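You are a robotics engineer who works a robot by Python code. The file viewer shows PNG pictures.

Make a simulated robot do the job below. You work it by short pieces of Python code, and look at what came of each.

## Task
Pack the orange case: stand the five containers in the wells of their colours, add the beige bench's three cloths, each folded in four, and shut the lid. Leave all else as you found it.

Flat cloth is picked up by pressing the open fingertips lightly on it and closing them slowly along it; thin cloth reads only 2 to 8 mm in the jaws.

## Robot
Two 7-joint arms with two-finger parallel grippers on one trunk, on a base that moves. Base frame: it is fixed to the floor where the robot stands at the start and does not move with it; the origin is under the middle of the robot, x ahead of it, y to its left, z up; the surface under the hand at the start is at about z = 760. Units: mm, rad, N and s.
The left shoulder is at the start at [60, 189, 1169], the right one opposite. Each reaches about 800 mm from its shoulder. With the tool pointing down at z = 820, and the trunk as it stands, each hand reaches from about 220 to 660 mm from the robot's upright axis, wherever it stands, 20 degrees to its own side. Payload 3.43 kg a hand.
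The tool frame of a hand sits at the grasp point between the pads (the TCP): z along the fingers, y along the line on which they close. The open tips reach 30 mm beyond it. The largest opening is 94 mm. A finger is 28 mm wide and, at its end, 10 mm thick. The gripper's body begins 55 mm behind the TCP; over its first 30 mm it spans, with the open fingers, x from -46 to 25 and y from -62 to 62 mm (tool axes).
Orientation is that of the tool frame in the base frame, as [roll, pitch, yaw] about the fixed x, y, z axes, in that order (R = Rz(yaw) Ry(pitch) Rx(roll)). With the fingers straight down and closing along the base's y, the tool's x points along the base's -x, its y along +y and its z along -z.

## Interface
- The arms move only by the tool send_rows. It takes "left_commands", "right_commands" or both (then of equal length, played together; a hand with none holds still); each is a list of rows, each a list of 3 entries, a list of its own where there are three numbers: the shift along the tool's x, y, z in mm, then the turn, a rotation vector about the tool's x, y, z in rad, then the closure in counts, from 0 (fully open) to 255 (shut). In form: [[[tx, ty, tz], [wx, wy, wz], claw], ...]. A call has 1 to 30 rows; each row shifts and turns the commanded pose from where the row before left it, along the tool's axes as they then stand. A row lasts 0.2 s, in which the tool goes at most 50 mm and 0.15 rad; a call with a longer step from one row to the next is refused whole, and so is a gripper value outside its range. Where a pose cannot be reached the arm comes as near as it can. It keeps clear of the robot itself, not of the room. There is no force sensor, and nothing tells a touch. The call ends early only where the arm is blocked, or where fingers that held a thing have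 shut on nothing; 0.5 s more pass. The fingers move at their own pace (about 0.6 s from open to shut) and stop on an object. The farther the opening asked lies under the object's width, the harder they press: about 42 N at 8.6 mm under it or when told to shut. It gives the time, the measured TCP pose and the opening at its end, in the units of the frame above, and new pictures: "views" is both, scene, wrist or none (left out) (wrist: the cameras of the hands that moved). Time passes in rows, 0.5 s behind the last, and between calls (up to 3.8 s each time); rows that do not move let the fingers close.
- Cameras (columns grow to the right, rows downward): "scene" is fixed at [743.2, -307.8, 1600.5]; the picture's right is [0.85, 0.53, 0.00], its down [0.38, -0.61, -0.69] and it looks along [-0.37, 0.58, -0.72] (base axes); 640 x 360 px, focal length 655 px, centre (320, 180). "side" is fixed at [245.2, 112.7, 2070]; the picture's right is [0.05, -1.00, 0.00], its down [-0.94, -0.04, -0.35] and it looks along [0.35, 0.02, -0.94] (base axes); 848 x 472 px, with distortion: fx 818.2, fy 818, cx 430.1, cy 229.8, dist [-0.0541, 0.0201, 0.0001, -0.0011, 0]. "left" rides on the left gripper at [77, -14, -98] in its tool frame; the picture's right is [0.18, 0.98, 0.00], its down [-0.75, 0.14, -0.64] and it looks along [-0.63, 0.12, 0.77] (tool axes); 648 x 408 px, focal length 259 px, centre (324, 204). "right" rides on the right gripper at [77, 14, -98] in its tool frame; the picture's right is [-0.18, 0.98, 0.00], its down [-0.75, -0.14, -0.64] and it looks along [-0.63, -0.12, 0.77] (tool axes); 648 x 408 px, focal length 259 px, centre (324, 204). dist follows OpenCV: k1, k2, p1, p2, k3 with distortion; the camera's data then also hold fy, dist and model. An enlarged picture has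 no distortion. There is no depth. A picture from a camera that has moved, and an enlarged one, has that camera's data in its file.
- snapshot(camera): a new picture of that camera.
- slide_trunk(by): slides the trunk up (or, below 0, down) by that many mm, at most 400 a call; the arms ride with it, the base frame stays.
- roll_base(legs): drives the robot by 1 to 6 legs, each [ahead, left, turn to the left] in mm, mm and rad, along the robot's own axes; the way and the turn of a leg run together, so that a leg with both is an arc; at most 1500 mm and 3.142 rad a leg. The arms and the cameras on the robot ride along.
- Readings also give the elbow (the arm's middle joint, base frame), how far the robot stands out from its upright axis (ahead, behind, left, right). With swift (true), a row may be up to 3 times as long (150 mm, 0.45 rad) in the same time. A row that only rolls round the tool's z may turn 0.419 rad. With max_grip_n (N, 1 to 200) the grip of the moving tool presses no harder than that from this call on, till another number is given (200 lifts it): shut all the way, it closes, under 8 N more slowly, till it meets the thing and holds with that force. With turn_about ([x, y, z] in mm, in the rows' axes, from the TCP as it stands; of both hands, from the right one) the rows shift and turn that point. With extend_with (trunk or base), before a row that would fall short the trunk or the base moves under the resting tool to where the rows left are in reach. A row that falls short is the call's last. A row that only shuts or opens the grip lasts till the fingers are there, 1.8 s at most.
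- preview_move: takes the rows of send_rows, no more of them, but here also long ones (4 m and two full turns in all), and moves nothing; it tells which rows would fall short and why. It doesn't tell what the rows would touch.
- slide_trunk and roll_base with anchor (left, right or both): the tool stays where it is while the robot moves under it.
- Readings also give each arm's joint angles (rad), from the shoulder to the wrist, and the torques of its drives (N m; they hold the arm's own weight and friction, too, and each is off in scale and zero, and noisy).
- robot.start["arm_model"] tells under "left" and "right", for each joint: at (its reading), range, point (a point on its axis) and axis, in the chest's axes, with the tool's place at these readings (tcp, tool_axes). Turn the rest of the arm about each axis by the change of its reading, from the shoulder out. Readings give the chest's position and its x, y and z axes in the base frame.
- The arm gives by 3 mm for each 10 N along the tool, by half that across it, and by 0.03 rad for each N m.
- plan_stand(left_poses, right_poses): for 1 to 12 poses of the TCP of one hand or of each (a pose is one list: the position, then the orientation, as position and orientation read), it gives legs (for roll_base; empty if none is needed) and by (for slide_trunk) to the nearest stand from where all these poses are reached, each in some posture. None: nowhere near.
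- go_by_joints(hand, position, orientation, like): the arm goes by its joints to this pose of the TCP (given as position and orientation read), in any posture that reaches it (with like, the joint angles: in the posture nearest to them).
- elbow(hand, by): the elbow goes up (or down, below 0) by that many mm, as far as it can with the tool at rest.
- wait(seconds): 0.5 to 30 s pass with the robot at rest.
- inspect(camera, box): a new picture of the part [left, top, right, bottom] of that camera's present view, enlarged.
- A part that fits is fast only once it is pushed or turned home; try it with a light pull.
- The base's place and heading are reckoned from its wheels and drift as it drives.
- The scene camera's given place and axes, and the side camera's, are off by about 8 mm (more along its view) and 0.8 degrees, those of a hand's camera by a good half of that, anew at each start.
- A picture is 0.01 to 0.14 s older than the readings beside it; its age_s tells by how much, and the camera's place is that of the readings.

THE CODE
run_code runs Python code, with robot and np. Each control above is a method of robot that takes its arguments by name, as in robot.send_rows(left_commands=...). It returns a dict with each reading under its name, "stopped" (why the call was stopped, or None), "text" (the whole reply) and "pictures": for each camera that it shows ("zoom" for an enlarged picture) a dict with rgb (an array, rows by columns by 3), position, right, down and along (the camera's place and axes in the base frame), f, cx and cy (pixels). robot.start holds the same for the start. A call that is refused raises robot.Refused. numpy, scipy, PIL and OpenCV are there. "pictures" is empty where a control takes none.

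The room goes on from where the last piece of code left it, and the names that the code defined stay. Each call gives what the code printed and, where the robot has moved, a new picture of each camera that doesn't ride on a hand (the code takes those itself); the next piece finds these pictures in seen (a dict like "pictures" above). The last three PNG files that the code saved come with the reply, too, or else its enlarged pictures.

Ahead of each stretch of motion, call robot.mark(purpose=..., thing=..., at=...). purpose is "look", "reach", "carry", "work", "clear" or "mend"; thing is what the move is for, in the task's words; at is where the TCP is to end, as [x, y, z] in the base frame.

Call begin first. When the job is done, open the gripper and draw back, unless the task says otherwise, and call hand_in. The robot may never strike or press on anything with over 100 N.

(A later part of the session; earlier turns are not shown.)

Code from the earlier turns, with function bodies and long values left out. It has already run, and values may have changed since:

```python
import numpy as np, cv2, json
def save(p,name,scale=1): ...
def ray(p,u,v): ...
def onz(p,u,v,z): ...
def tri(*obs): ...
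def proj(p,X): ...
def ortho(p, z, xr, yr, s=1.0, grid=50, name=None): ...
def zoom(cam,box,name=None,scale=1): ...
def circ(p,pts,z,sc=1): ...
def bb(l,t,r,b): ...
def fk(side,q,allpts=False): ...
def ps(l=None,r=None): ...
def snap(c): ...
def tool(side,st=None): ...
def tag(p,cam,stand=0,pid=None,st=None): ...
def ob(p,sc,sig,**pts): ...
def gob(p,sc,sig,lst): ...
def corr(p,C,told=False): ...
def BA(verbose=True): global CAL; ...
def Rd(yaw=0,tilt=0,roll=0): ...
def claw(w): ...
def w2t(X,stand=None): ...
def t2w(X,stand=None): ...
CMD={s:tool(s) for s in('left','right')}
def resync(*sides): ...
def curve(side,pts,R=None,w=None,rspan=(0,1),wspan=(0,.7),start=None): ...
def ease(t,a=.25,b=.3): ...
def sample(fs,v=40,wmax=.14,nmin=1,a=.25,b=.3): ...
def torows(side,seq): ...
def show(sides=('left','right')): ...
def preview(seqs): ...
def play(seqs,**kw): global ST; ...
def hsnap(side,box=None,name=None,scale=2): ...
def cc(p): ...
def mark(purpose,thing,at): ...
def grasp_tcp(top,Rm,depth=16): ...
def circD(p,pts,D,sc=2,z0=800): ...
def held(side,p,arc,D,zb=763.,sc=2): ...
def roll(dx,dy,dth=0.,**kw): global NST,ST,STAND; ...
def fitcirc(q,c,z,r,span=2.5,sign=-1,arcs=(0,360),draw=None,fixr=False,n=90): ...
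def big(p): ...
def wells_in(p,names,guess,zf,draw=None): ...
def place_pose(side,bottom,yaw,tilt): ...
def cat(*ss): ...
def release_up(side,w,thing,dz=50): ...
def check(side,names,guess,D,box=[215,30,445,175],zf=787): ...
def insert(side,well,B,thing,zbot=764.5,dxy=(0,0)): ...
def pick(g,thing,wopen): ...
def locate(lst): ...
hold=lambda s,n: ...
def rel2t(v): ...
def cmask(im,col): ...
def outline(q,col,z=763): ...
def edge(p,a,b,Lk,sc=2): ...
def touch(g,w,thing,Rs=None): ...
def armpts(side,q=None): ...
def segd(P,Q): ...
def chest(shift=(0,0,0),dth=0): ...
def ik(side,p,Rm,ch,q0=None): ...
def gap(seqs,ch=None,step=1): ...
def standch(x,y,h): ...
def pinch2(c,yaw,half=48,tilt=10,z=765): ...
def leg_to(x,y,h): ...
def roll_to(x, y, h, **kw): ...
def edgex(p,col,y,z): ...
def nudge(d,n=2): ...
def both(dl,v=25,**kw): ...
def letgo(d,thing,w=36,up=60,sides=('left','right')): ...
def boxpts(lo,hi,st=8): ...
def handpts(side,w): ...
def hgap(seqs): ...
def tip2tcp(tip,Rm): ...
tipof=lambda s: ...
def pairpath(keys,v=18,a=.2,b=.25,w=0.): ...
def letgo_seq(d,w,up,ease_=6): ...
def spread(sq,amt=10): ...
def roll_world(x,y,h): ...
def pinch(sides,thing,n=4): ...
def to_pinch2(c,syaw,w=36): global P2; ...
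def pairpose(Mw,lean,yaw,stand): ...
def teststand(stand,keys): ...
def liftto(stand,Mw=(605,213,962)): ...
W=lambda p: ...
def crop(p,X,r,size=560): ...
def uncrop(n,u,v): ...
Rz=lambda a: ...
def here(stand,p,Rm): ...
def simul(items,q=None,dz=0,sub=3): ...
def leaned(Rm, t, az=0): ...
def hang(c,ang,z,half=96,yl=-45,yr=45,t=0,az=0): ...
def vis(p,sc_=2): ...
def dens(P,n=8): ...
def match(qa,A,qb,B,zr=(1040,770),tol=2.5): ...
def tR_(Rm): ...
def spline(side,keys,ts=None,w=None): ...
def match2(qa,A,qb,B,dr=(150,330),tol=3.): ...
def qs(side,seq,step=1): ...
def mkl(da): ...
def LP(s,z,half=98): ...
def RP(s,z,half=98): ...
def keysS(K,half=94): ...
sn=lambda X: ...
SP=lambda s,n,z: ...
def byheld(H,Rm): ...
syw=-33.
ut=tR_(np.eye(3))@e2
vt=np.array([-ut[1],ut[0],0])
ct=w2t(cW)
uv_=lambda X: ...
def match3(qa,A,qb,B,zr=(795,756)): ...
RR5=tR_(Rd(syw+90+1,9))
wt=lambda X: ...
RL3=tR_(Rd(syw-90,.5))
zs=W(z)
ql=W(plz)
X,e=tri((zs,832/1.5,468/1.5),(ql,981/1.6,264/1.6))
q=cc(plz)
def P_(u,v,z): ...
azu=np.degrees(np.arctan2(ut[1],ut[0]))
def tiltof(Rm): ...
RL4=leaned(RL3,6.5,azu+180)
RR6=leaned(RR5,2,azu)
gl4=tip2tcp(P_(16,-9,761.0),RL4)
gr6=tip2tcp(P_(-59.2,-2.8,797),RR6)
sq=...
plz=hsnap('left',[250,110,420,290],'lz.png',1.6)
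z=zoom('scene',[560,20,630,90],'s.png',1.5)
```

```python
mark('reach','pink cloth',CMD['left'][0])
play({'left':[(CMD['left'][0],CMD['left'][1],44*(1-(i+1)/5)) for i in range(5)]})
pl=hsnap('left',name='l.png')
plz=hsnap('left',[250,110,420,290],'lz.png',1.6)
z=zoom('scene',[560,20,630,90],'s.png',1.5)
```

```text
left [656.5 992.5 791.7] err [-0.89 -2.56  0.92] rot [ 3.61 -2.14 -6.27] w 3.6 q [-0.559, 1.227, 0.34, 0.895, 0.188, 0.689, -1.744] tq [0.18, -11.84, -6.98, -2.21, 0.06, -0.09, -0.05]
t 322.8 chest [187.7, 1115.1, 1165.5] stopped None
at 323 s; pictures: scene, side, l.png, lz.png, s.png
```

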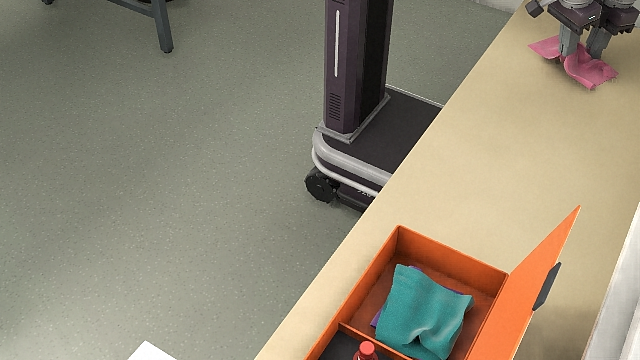

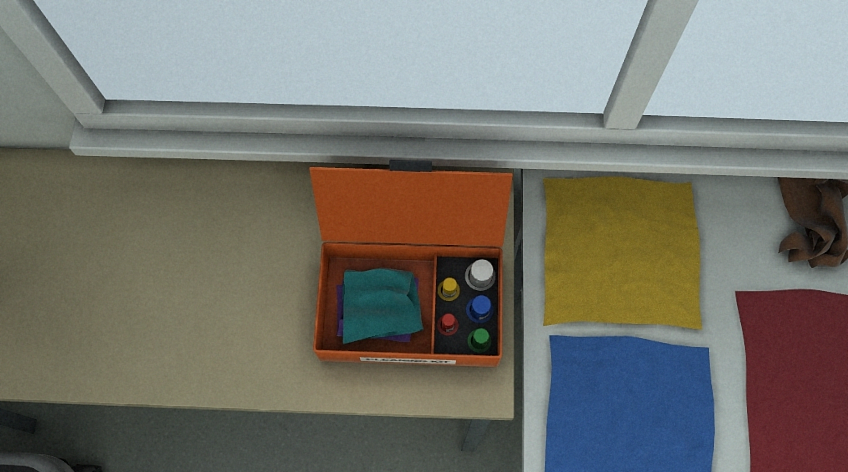

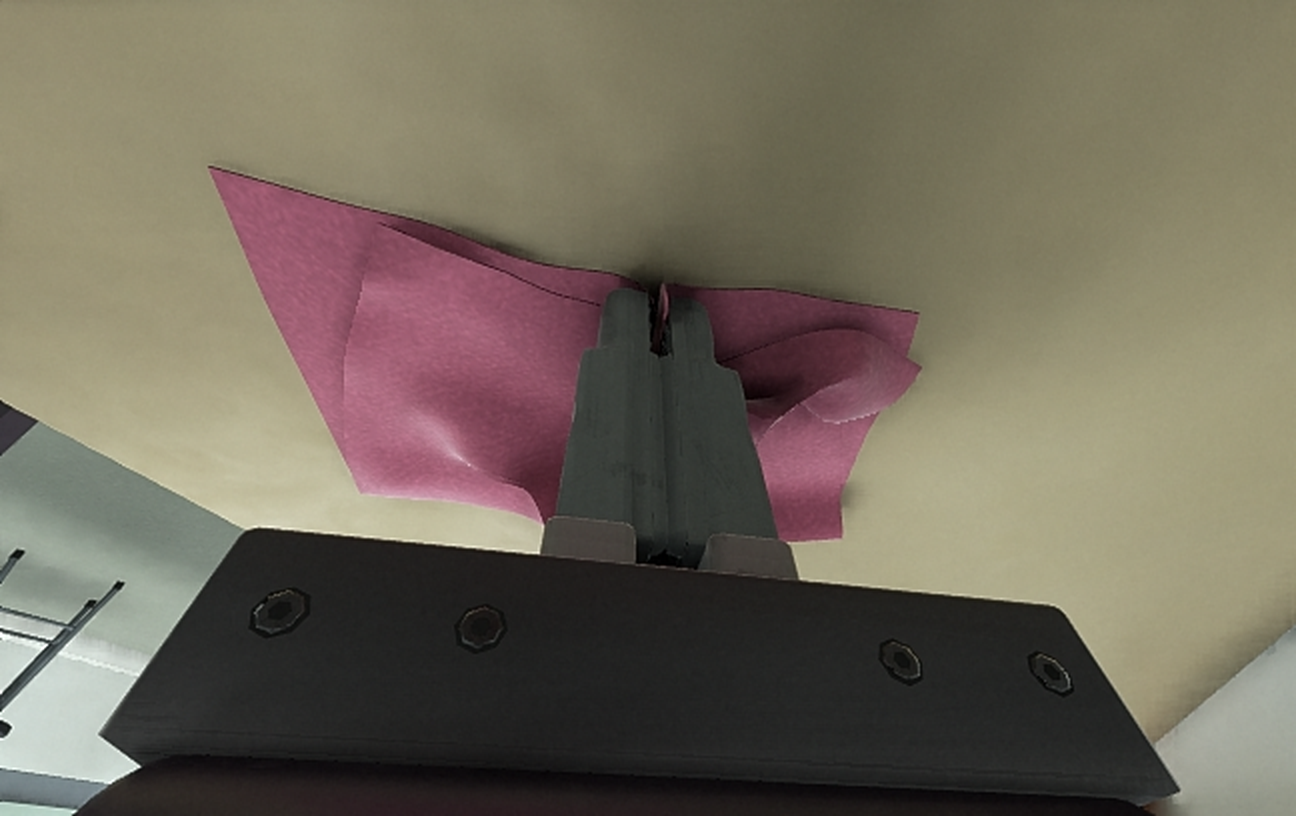

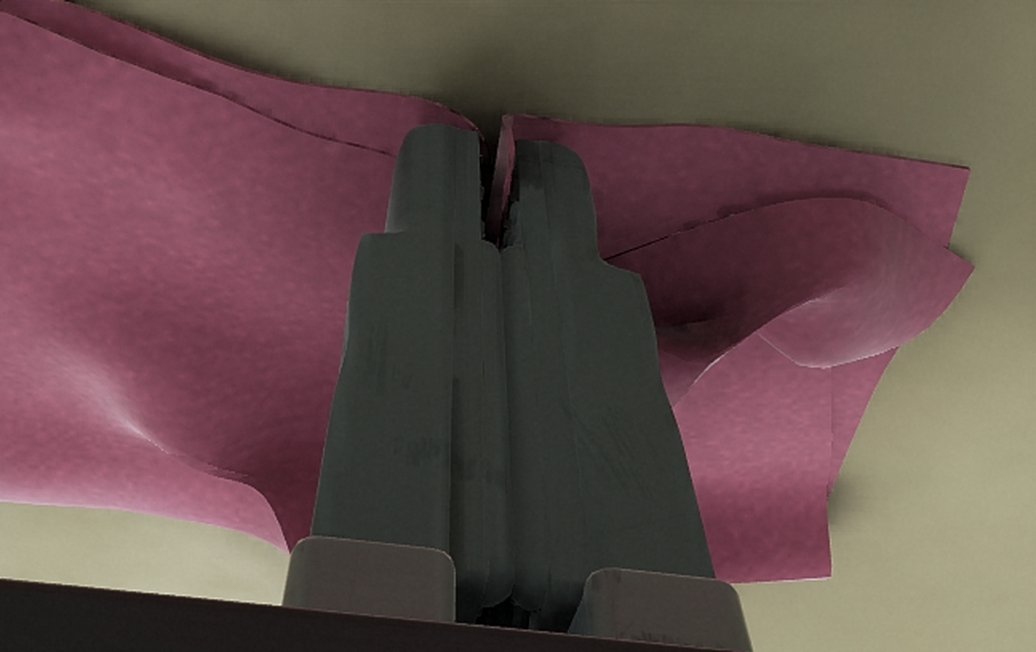

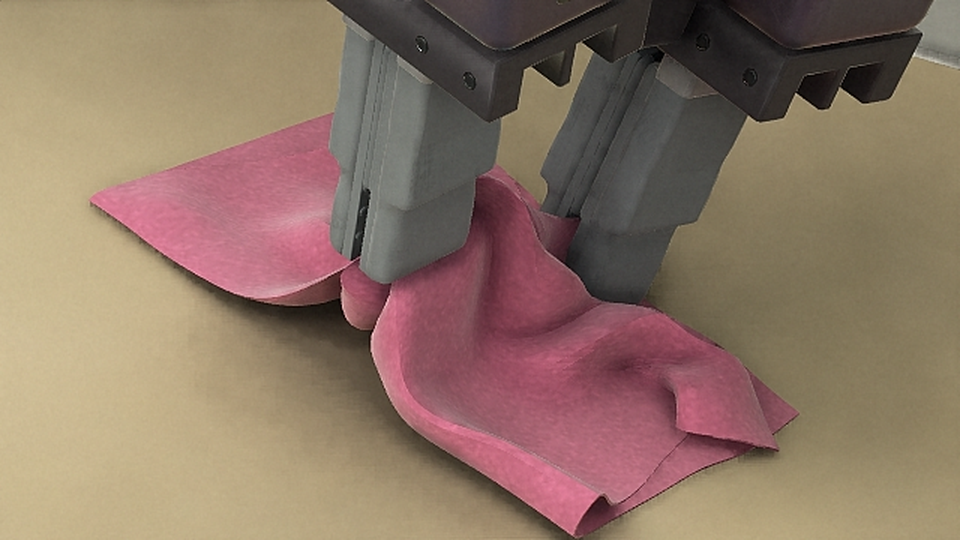

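```python
C0={s:CMD[s] for s in CMD}
lev={'left':(tip2tcp(P_(23,-7,790),RL4),RL4),'right':CMD['right']}
CMD.update(lev)
print(np.linalg.norm(tipof('left')-tipof('right')),tipof('left')-tipof('right'))
keys=[(520,213,968,0),(455,213,966,0),(450,213,915,0),(468,213,896,0),(520,213,886,0),(572,213,860,0),(602,213,840,1),(628,213,818,3),(646,213,803,4)]
for st in[(100,345,-.23),(100,330,-.2),(100,300,-.15),(110,260,-.08)]:
    teststand(st,keys)
stand=(100,345,-.23)
sqL=liftto(stand,Mw=(560,213,965))
CMD.update(C0)
gap(sqL);hgap(sqL)
```

```text
82.60435823853358 [51.73 64.02 -7.  ]
(100, 345, -0.23) 133|0.57,0.82 133|0.45,0.71 133|0.31,0.58 133|0.30,0.57 133|0.39,0.66 133|0.47,0.74 133|0.49,0.77 133|0.48,0.77 133|0.49,0.79 elbow min 1.1 0.7 [-0.26  1.06  0.36  1.11  0.15  0.49 -1.16] [-0.2   1.08  0.56  0.68  0.27  0.79 -1.87]
(100, 330, -0.2) 133|0.57,0.81 133|0.44,0.69 133|0.30,0.56 133|0.30,0.55 133|0.39,0.64 133|0.46,0.72 133|0.49,0.75 133|0.48,0.74 133|0.49,0.76 elbow min 1.1 0.7 [-0.27  1.06  0.36  1.11  0.16  0.49 -1.19] [-0.19  1.04  0.59  0.71  0.28  0.76 -1.85]
(100, 300, -0.15) 133|0.56,0.77 133|0.43,0.66 133|0.29,0.53 133|0.29,0.52 133|0.38,0.60 133|0.46,0.68 133|0.48,0.71 133|0.48,0.70 133|0.49,0.72 elbow min 1.1 0.8 [-0.26  1.05  0.37  1.13  0.18  0.49 -1.26] [-0.2   1.    0.63  0.75  0.29  0.72 -1.81]
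(110, 260, -0.08) 133|0.54,0.72 133|0.41,0.61 133|0.27,0.48 133|0.27,0.47 133|0.36,0.55 133|0.44,0.62 133|0.46,0.64 133|0.45,0.63 133|0.46,0.64 elbow min 1.2 0.8 [-0.26  1.01  0.4   1.17  0.2   0.46 -1.36] [-0.21  0.91  0.7   0.84  0.31  0.64 -1.76]
shift [ 30.77 103.03 171.5 ] turn [-0.   -0.   49.31]
arm gap 133 133 133 133 133 133 133 133 133 133 133 133 133 133 133 133 133 133 q [-0.34, 0.48, 0.44, 1.5, 0.16, 0.65, -1.07] [-0.19, 0.45, 0.6, 1.25, 0.25, 0.87, -1.85]
hand gap 19 19 19 19 19 19 19 19 19 19 19 19 19 19 19 19 19 19
case gap 532 534 536 539 542 546 551 556 563 568 568 570 575 585 595 603 608 611
at 323 s; pictures: none, as the robot has not moved
```

```python
off=C0['left'][0]-lev['left'][0]
sq={s:list(sqL[s]) for s in sqL}
bl=[.2,.5,.8,1]
sq['left']=[(p+off*(1-(bl[i] if i<4 else 1)),Rm,w) for i,(p,Rm,w) in enumerate(sq['left'])]
print([round(float(np.linalg.norm((a[0]+30*a[1][:,2])-(b[0]+30*b[1][:,2]))),1) for a,b in zip(sq['left'][:6],sq['right'][:6])])
preview(sq)
mark('carry','pink cloth',sq['left'][-1][0])
play(sq)
pl=hsnap('left',name='l.png');pr=hsnap('right',name='r.png')
```

```text
[82.5, 81.7, 81.9, 82.6, 82.6, 82.6]
18 rows: every row is in reach
left [ 653.4 1112.3  989.8] err [-1.   -1.7  -1.48] rot [ 3.25  4.43 -2.28] w 3.3 q [-0.349, 0.428, 0.552, 1.424, 0.157, 0.675, -1.061] tq [0.57, -10.66, -9.01, -3.1, -0.06, 0.12, -0.04]
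right [ 672.7 1021.9  998. ] err [ 1.25 -2.03  0.05] rot [ 2.67 -2.33 -4.39] w 1.8 q [-0.182, 0.461, 0.583, 1.278, 0.258, 0.853, -1.857] tq [0.49, -19.06, -10.67, -3.5, 0.18, -0.04, -0.05]
t 326.8 chest [188.1, 1115.7, 1167.0] stopped None
at 327 s; pictures: scene, side, l.png, r.png
```

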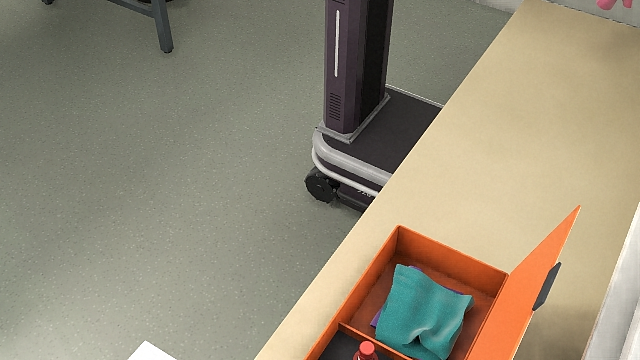

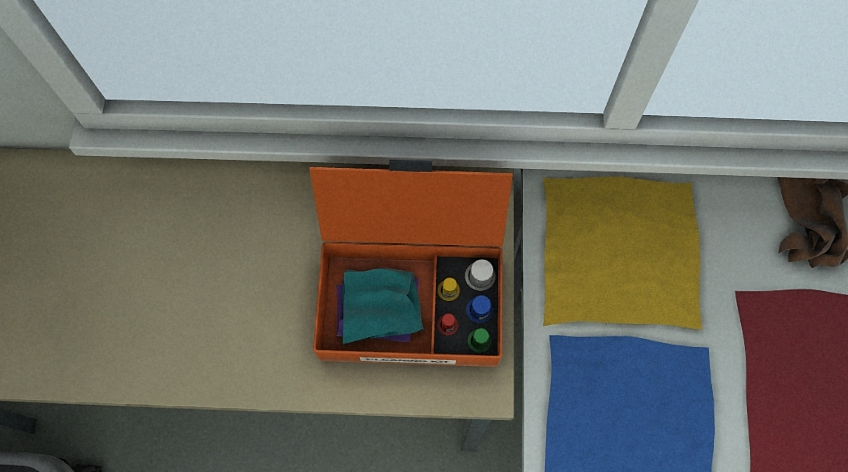

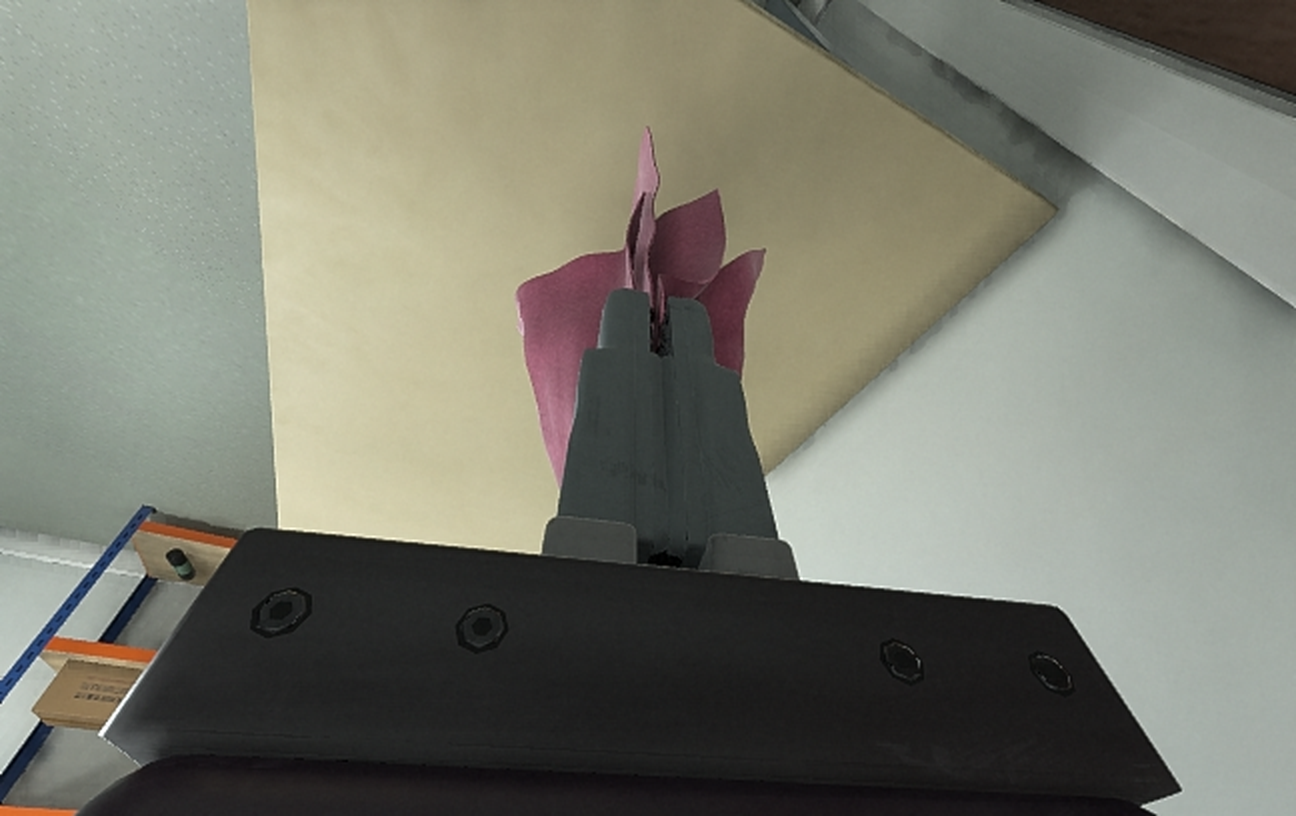

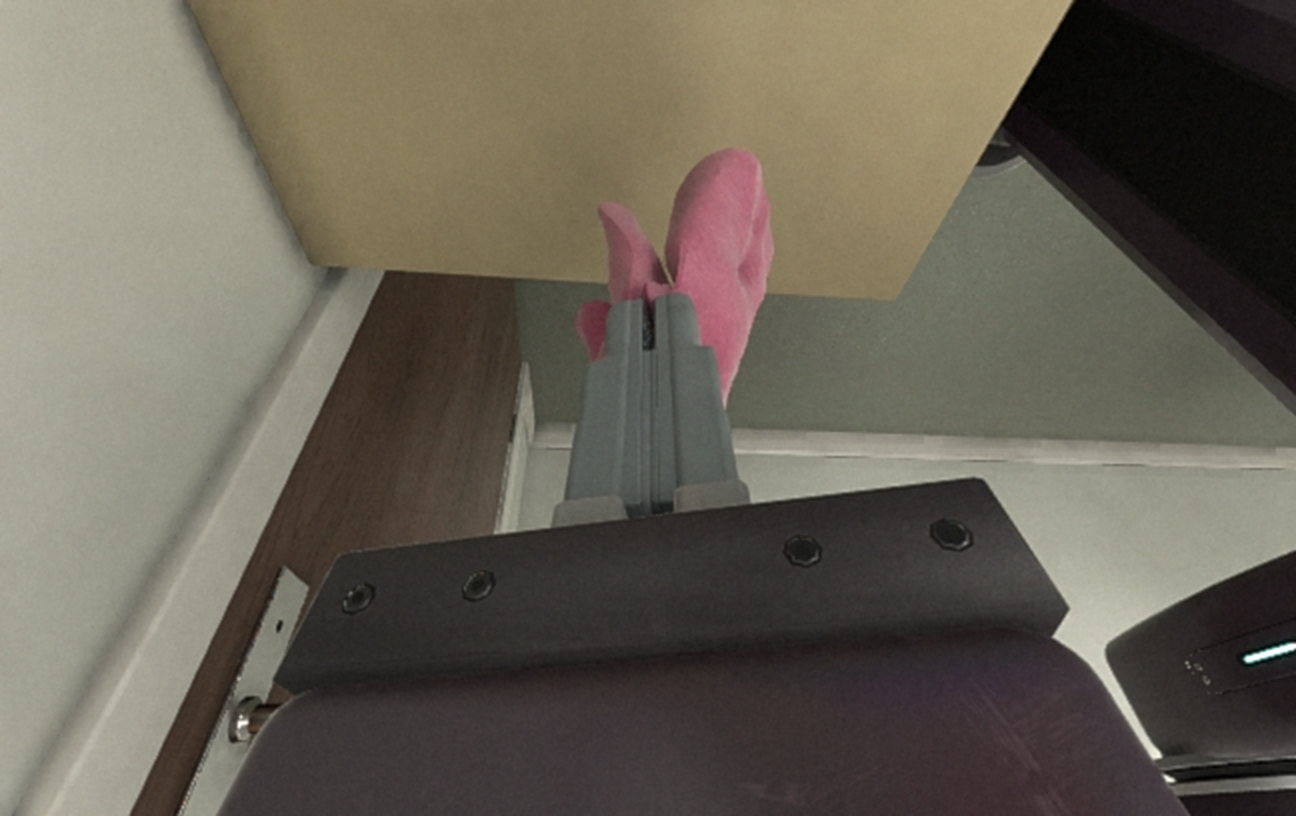

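```python
mark('carry','pink cloth',[560,260,995])
roll_world(90,345,-0.23)
show()
pl=hsnap('left',name='l.png');pr=hsnap('right',name='r.png')
print(vis(pl));print(vis(pr))
print(t2w(tipof('left')),t2w(tipof('right')))
```

```text
base [ 81.1  366.6   -0.29] stopped None t 331.3
heading -0.293
left [535.1 249.9 989.6] err [0. 0. 0.] rot [0. 0. 0.] w 3.3 q [-0.351, 0.442, 0.525, 1.443, 0.157, 0.67, -1.063] tq [0.24, -10.77, -9.16, -3.11, 0.0, 0.06, -0.06]
right [532.1 157.4 998.1] err [0. 0. 0.] rot [0. 0. 0.] w 1.8 q [-0.182, 0.461, 0.583, 1.278, 0.258, 0.852, -1.857] tq [0.81, -18.6, -10.81, -3.54, 0.07, 0.04, -0.02]
t 331.3 chest [84.3, 365.3, 1166.9] stopped None
{'lidHL': [1043.0, 93.0], 'divF': [812.0, 370.0], 'labL': [579.0, 138.0], 'lidTR': [886.0, 757.0], 'bNR': [457.0, 397.0], 'yNL': [621.0, 456.0], 'blFL': [602.0, 462.0], 'lidHR': [768.0, 493.0], 'wRed': [641.0, 351.0], 'wWhite': [731.0, 416.0], 'wBlue': [662.0, 406.0], 'wGreen': [597.0, 395.0], 'wYellow': [720.0, 365.0]}
{'pFL': [584.0, 517.0], 'tFR': [589.0, 521.0], 'tFL': [617.0, 591.0], 'blue': [563.0, 558.0], 'white': [539.0, 610.0], 'red': [597.0, 628.0], 'yellow': [587.0, 644.0], 'k1': [592.0, 606.0], 'bFL': [558.0, 633.0], 'k3': [691.0, 614.0], 'k4': [658.0, 602.0], 'pFR': [523.0, 398.0], 'lidHL': [470.0, 375.0], 'divF': [337.0, 64.0], 'pNL': [775.0, 502.0], 'pNR': [790.0, 371.0], 'tNR': [778.0, 512.0], 'lidTL': [316.0, 642.0], 'labL': [720.0, 228.0], 'tNL': [763.0, 580.0]}
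[548.27 247.21 959.81] [549.9  164.03 968.66]
at 332 s; pictures: scene, side, l.png, r.png
```

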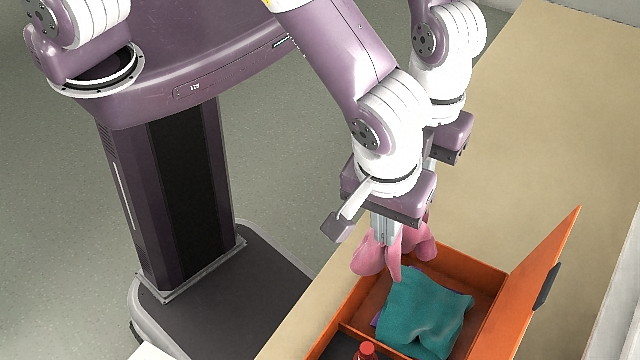

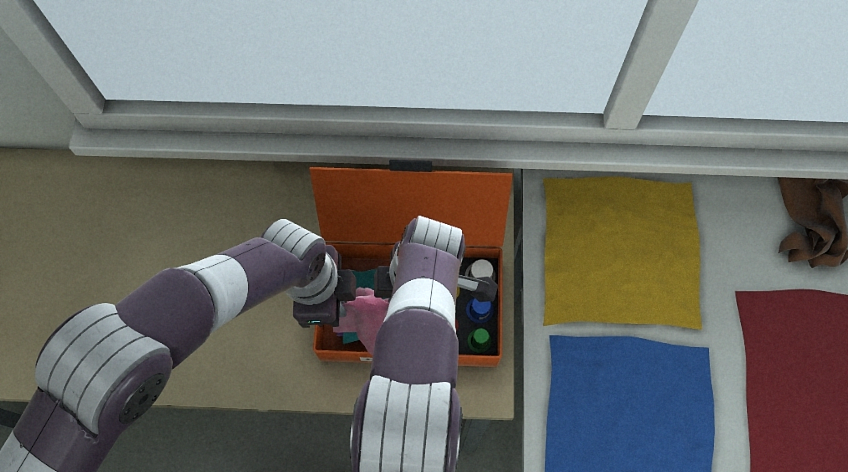

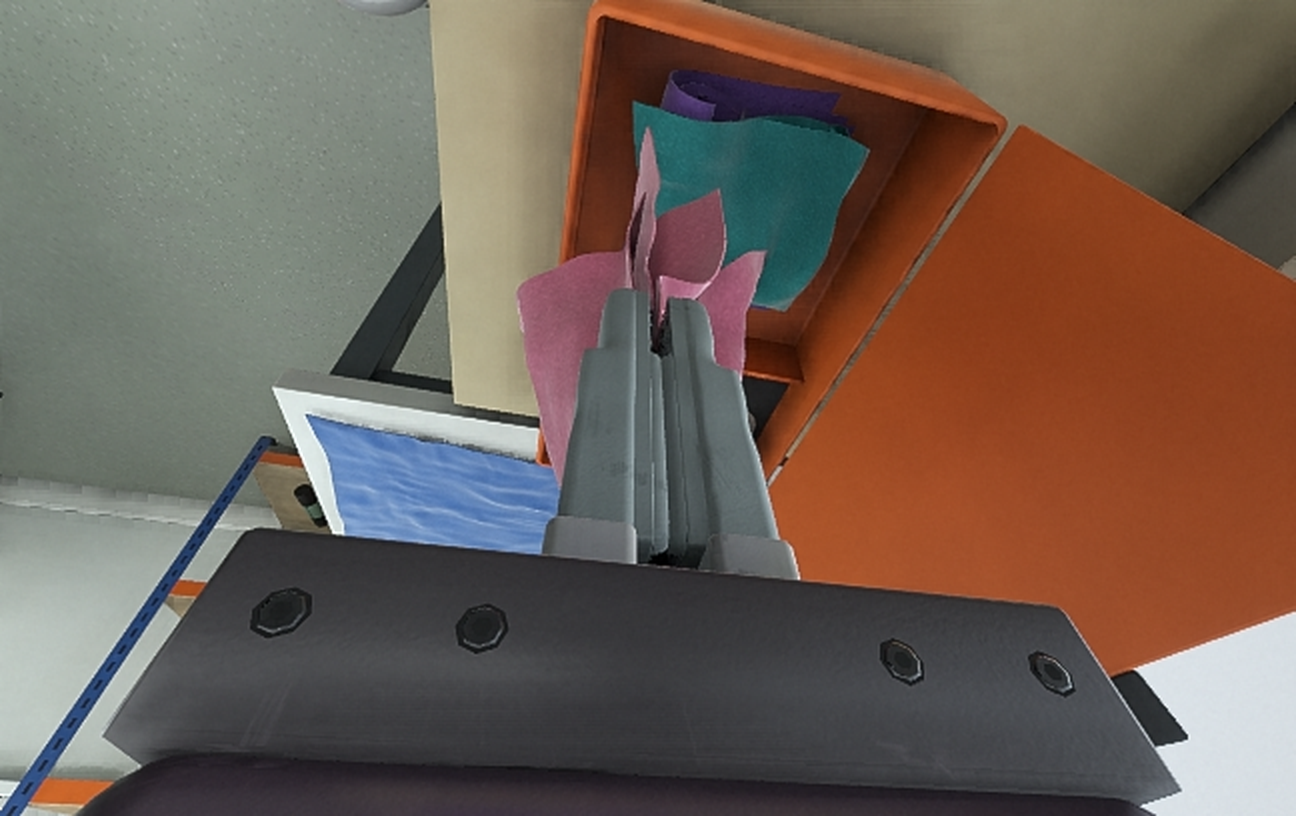

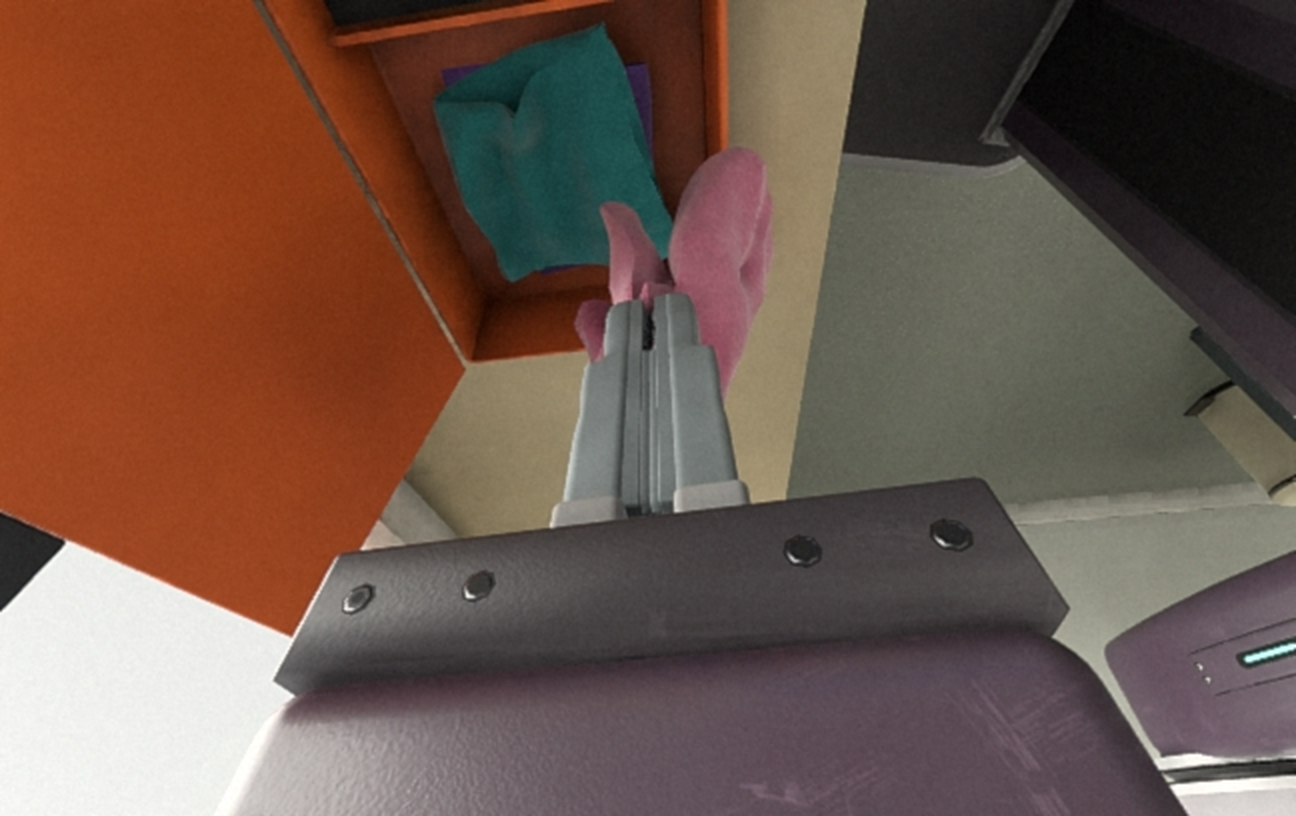

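```python
locate([(pr,2,'lidHL',466,368),(pr,2,'divF',334,41),(pl,2,'lidHL',1020,124),(pl,2,'divF',803,380),(pl,2,'bNR',454,403)])
print(t2w(tipof('left')),t2w(tipof('right')))
zs=tag(zoom('scene',[335,200,455,300],'s.png',1.6),'scene')
zd=tag(zoom('side',[310,260,430,380],'d.png',1.4),'side')
plz=hsnap('left',[230,40,420,260],'lz.png',1.6)
```

```text
stand 11 [  8.94 -17.85] 0.0606 res [ 0.08 -1.42 -1.79 -1.58  0.41 -2.74 -0.68 -0.13 -0.88 -0.42] true base [ 90.04 348.75   0.  ] -0.2324265721473122
[550.33 256.18 959.81] [552.62 173.01 968.66]
at 332 s; pictures: s.png, d.png, lz.png
```

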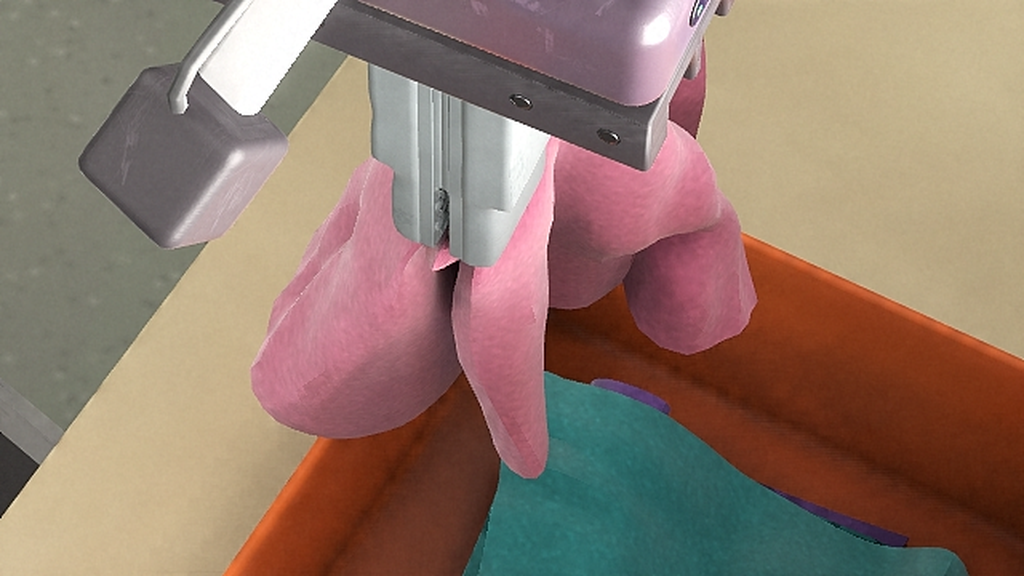

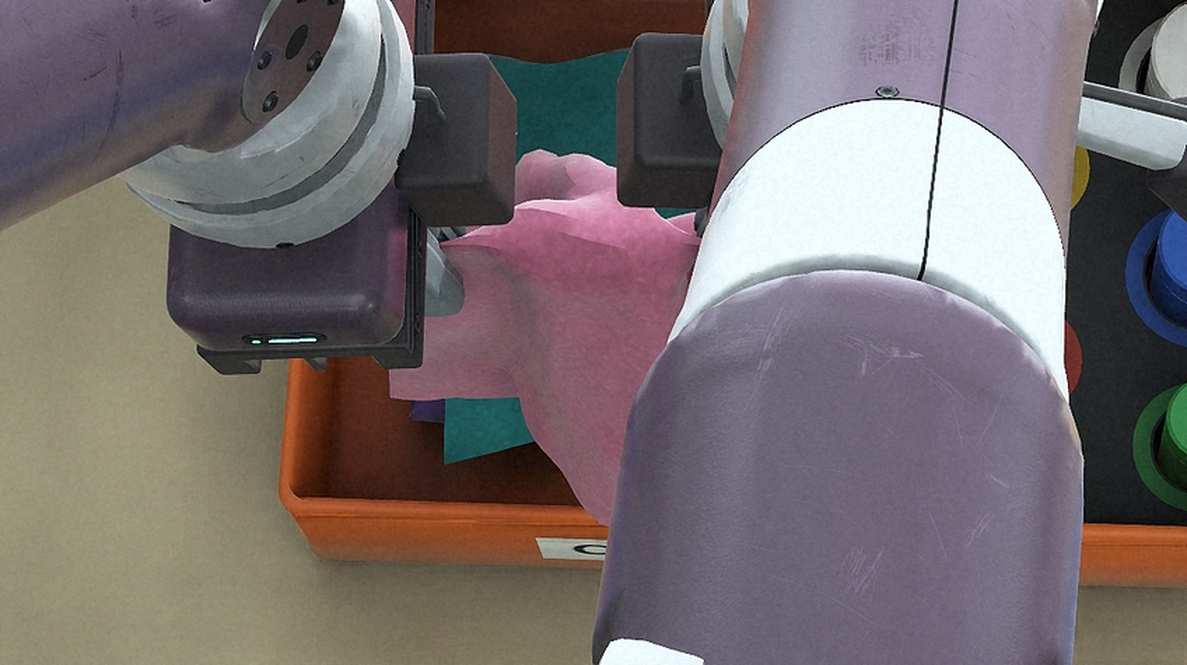

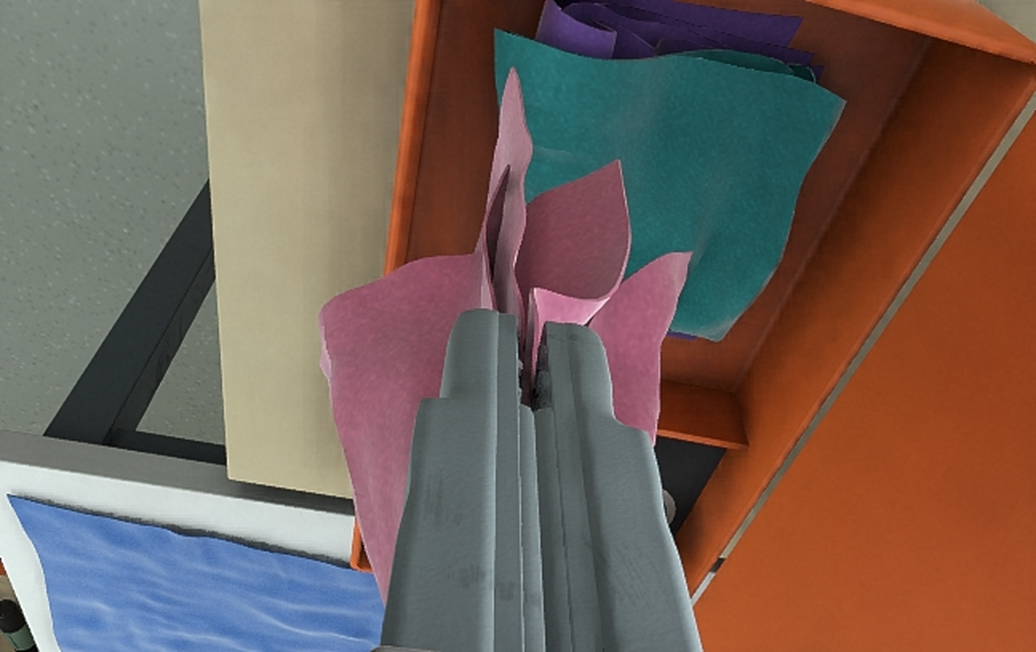

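```python
prz=hsnap('right',[240,40,430,260],'rz.png',1.6)
qs_,qd,ql,qr=W(zs),W(zd),W(plz),W(prz)
print('near inner corner',*tri((ql,513/1.6,67/1.6),(qd,389/1.4,398/1.4)))
print('far outer corner',*tri((ql,690/1.6,252/1.6),(qs_,757/1.6,300/1.6)))
print('far outer corner b',*tri((ql,690/1.6,252/1.6),(qd,540/1.4,150/1.4)))
print('near bulge',*tri((ql,322/1.6,312/1.6),(qd,608/1.4,523/1.4)))
qr2=W(pr)
print('far crease corner',*tri((qr2,601/2,203/2),(qs_,535/1.6,477/1.6)))
print('near crease corner',*tri((qr2,738/2,148/2),(qs_,290/1.6,425/1.6)))
```

```text
near inner corner [540.22 272.07 849.81] [2.0, 2.0]
far outer corner [597.17 246.69 879.13] [0.3, 0.3]
far outer corner b [607.21 235.48 856.64] [1.7, 1.7]
near bulge [500.46 207.01 882.94] [1.5, 1.5]
far crease corner [573.36 178.91 870.42] [0.3, 0.3]
near crease corner [511.86 172.51 851.8 ] [0.3, 0.3]
at 332 s; pictures: rz.png
```

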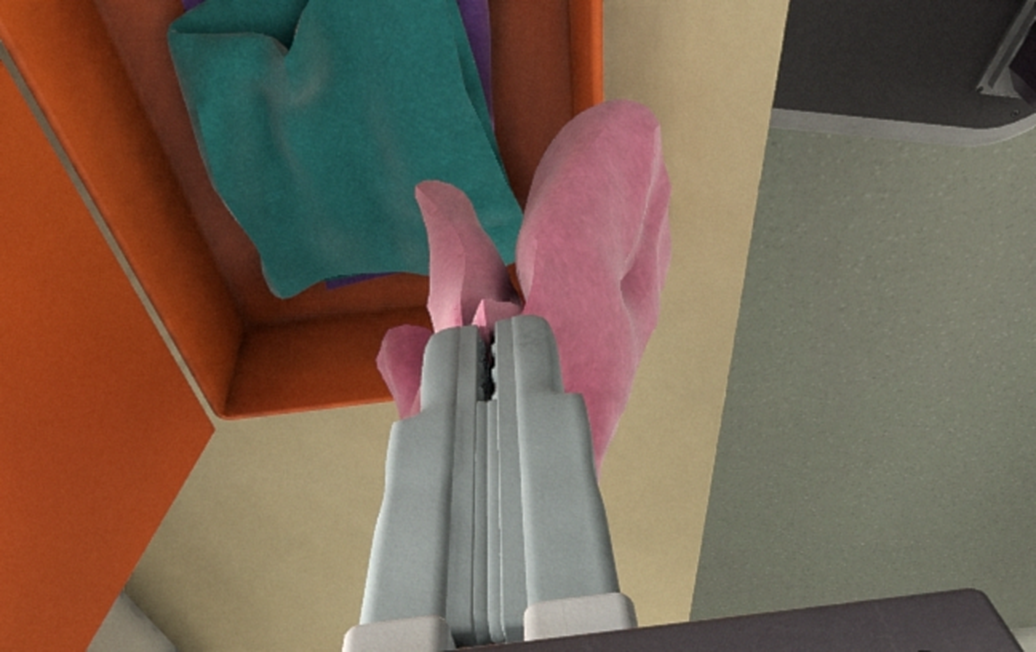

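```python
Y=212
sq=pairpath([(520,Y,968,0),(446,Y,966,0),(441,Y,905,0),(460,Y,882,0),(520,Y,870,0),(572,Y,853,0)],v=20)
ey=w2t([0,1,0])-w2t([0,0,0])
for s,sg in(('left',1),('right',-1)):
    sq[s]=[(p+ey*sg*2*min(1,(i+1)/5),Rm,w) for i,(p,Rm,w) in enumerate(sq[s])]
gap(sq);hgap(sq);preview(sq)
print(np.round(qs('left',sq['left'])[:,5],2),np.round(qs('right',sq['right'])[:,5],2))
```

```text
arm gap 135 136 137 138 138 138 138 138 138 138 138 138 138 138 138 138 138 138 138 q [-0.32, 0.73, 0.59, 1.25, 0.2, 0.52, -1.17] [-0.17, 0.76, 0.62, 1.1, 0.3, 0.7, -1.9]
hand gap 21 22 23 24 24 24 24 24 24 24 24 24 24 24 24 24 24 24 24
case gap 128 128 129 129 130 131 126 113 97 80 62 46 36 32 28 32 36 35 34
19 rows: every row is in reach
[0.66 0.65 0.62 0.59 0.55 0.52 0.46 0.41 0.36 0.33 0.33 0.35 0.38 0.42 0.45 0.48 0.5  0.51 0.52] [0.84 0.82 0.79 0.75 0.72 0.68 0.62 0.57 0.53 0.5  0.5  0.52 0.55 0.59 0.62 0.65 0.68 0.7  0.7 ]
at 332 s; pictures: scene, side
```

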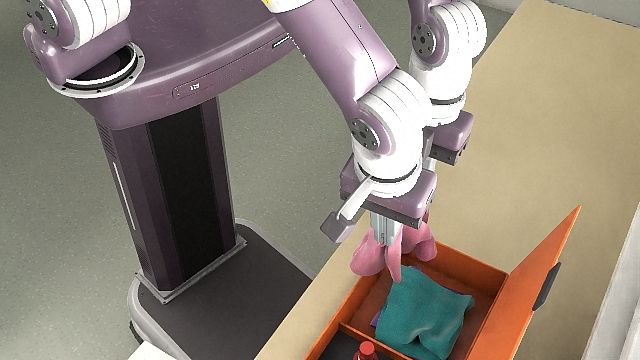

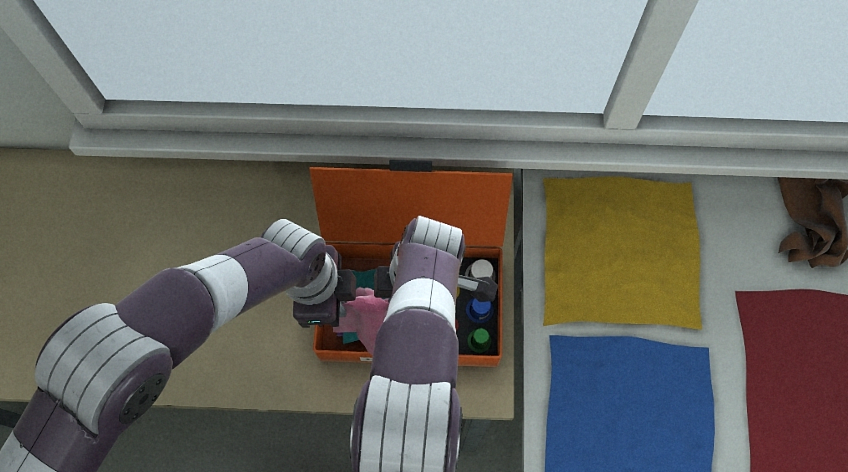

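```python
mark('carry','pink cloth',sq['left'][-1][0])
play(sq)
pl=hsnap('left',name='l.png');pr=hsnap('right',name='r.png')
zs=tag(zoom('scene',[320,220,480,340],'s.png',1.6),'scene')
```

```text
left [556.5 245.7 878.8] err [-0.3  -2.3   0.44] rot [ 2.   -0.08  2.57] w 3.3 q [-0.326, 0.728, 0.592, 1.244, 0.199, 0.522, -1.161] tq [0.49, -12.24, -8.96, -2.73, -0.06, 0.09, -0.02]
right [550.8 150.5 886.6] err [-0.21 -1.13 -0.26] rot [ 3.05  1.88 -2.04] w 1.8 q [-0.173, 0.752, 0.623, 1.098, 0.305, 0.707, -1.899] tq [0.25, -20.96, -10.71, -3.27, 0.07, 0.0, 0.02]
t 336.5 chest [84.0, 363.8, 1167.0] stopped None
at 337 s; pictures: scene, side, l.png, r.png, s.png
```

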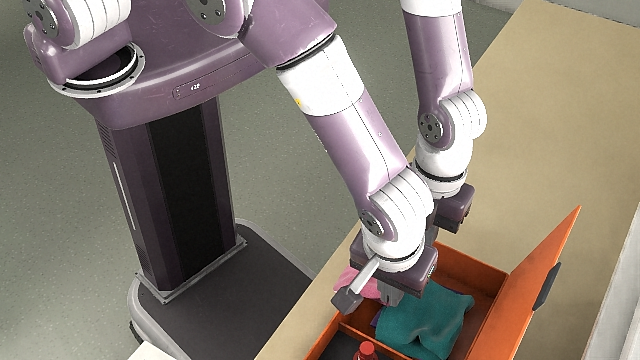

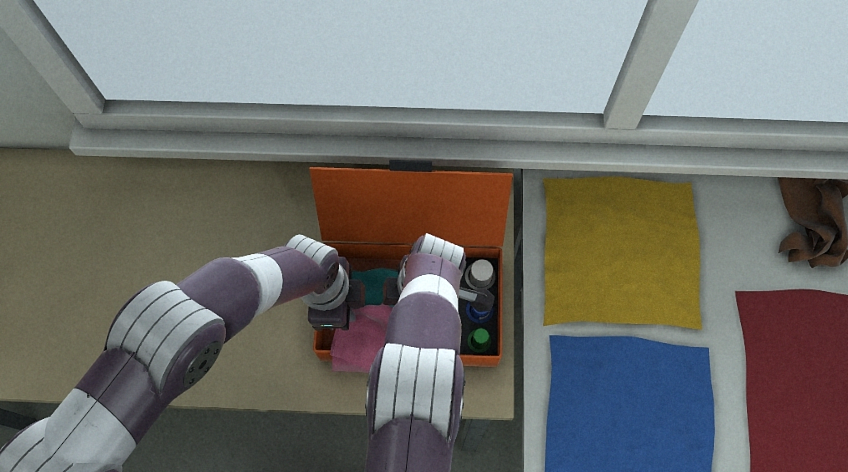

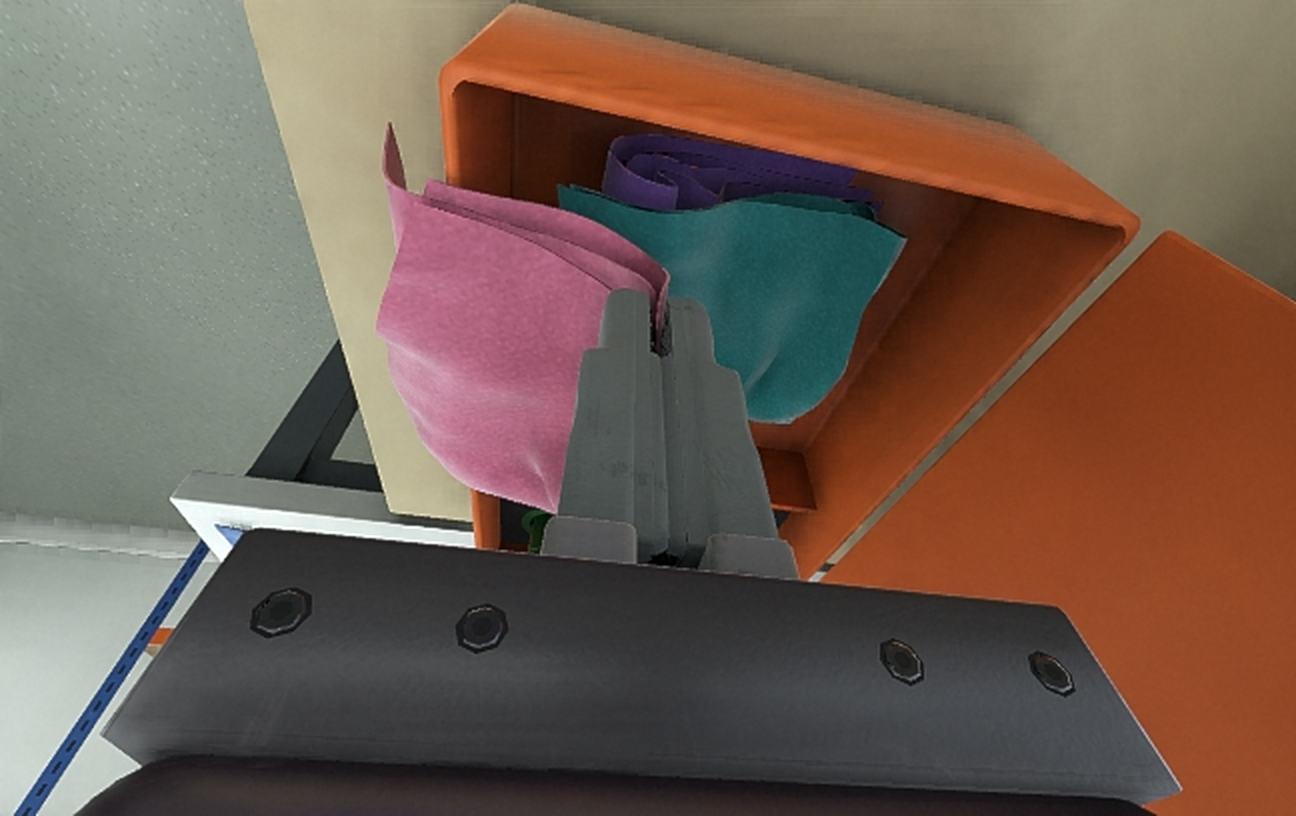

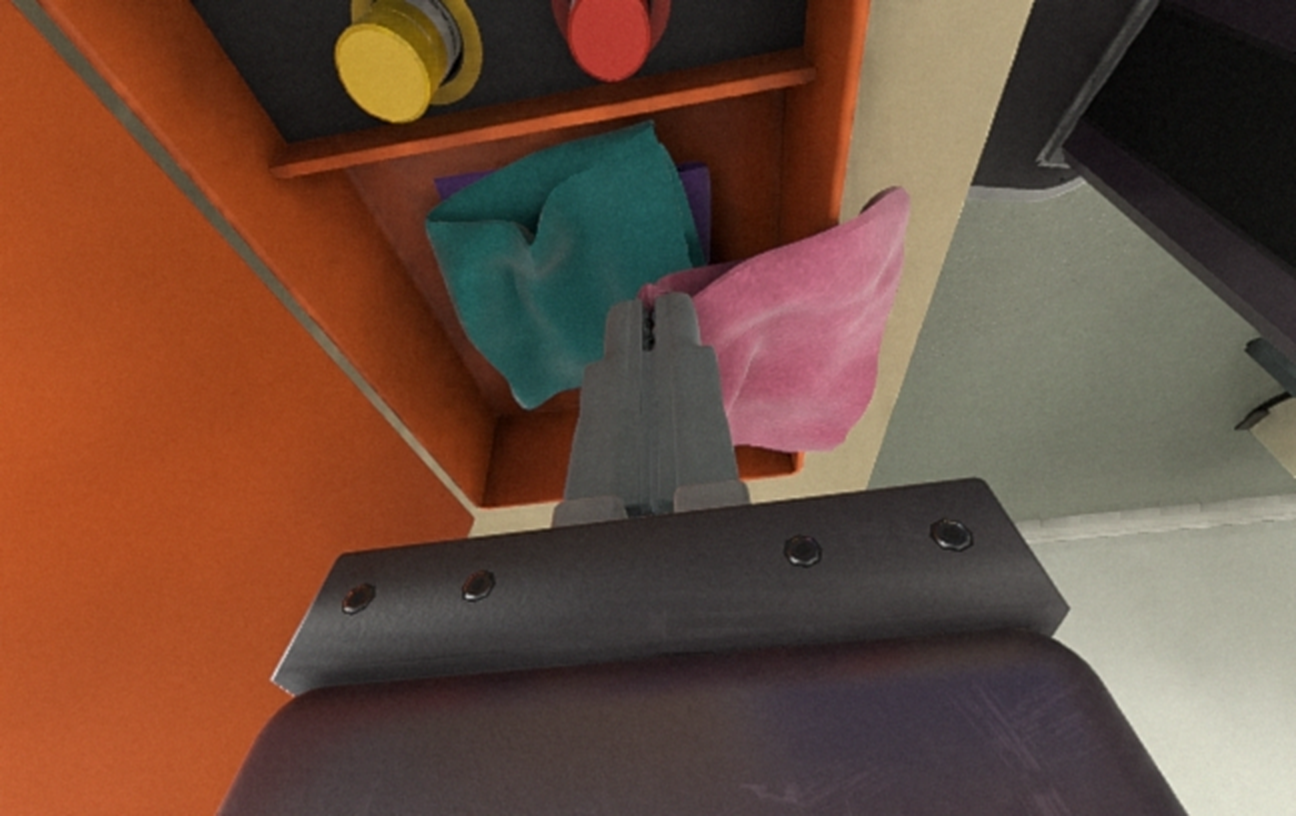

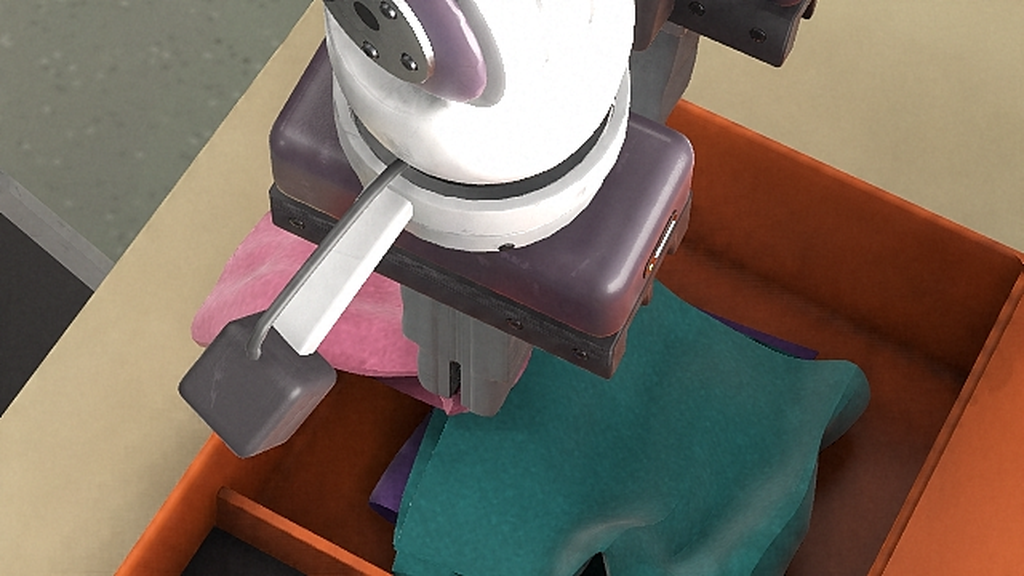

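```python
print(onz(W(pl),402/2,190/2,838),onz(W(pl),430/2,181/2,834),onz(W(pr),800/2,240/2,838),onz(W(pr),905/2,190/2,825))
Y=208
sq=pairpath([(602,210,838,1),(628,Y,816,3),(645,Y,801,4)],v=12)
gap(sq);hgap(sq)
mark('carry','pink cloth',sq['left'][-1][0])
play(sq)
pl=hsnap('left',name='l.png');pr=hsnap('right',name='r.png')
zd=tag(zoom('side',[300,230,520,380],'d.png',1.4),'side')
```

```text
[506.59 276.54 838.  ] [511.89 278.12 834.  ] [526.41 152.41 838.  ] [492.91 149.43 825.  ]
arm gap 138 138 138 138 138 138 138 138 138 q [-0.27, 1.06, 0.46, 0.94, 0.13, 0.57, -1.17] [-0.18, 1.15, 0.43, 0.75, 0.28, 0.78, -1.87]
hand gap 24 24 24 24 24 24 24 24 24
case gap 34 33 33 32 32 30 26 22 19
left [627.7 237.5 826.6] err [ 0.05 -2.2   0.3 ] rot [0.15 2.1  0.7 ] w 3.3 q [-0.271, 1.056, 0.463, 0.942, 0.134, 0.567, -1.161] tq [0.54, -14.45, -8.85, -2.88, 0.01, -0.1, -0.05]
right [621.6 142.3 834.4] err [ 0.33 -1.06 -0.39] rot [-1.12 -1.88 -2.4 ] w 1.8 q [-0.175, 1.134, 0.442, 0.761, 0.284, 0.766, -1.869] tq [0.46, -24.31, -10.99, -3.61, 0.17, -0.08, 0.05]
t 338.9 chest [84.5, 363.7, 1167.0] stopped None
at 339 s; pictures: scene, side, l.png, r.png, d.png
```

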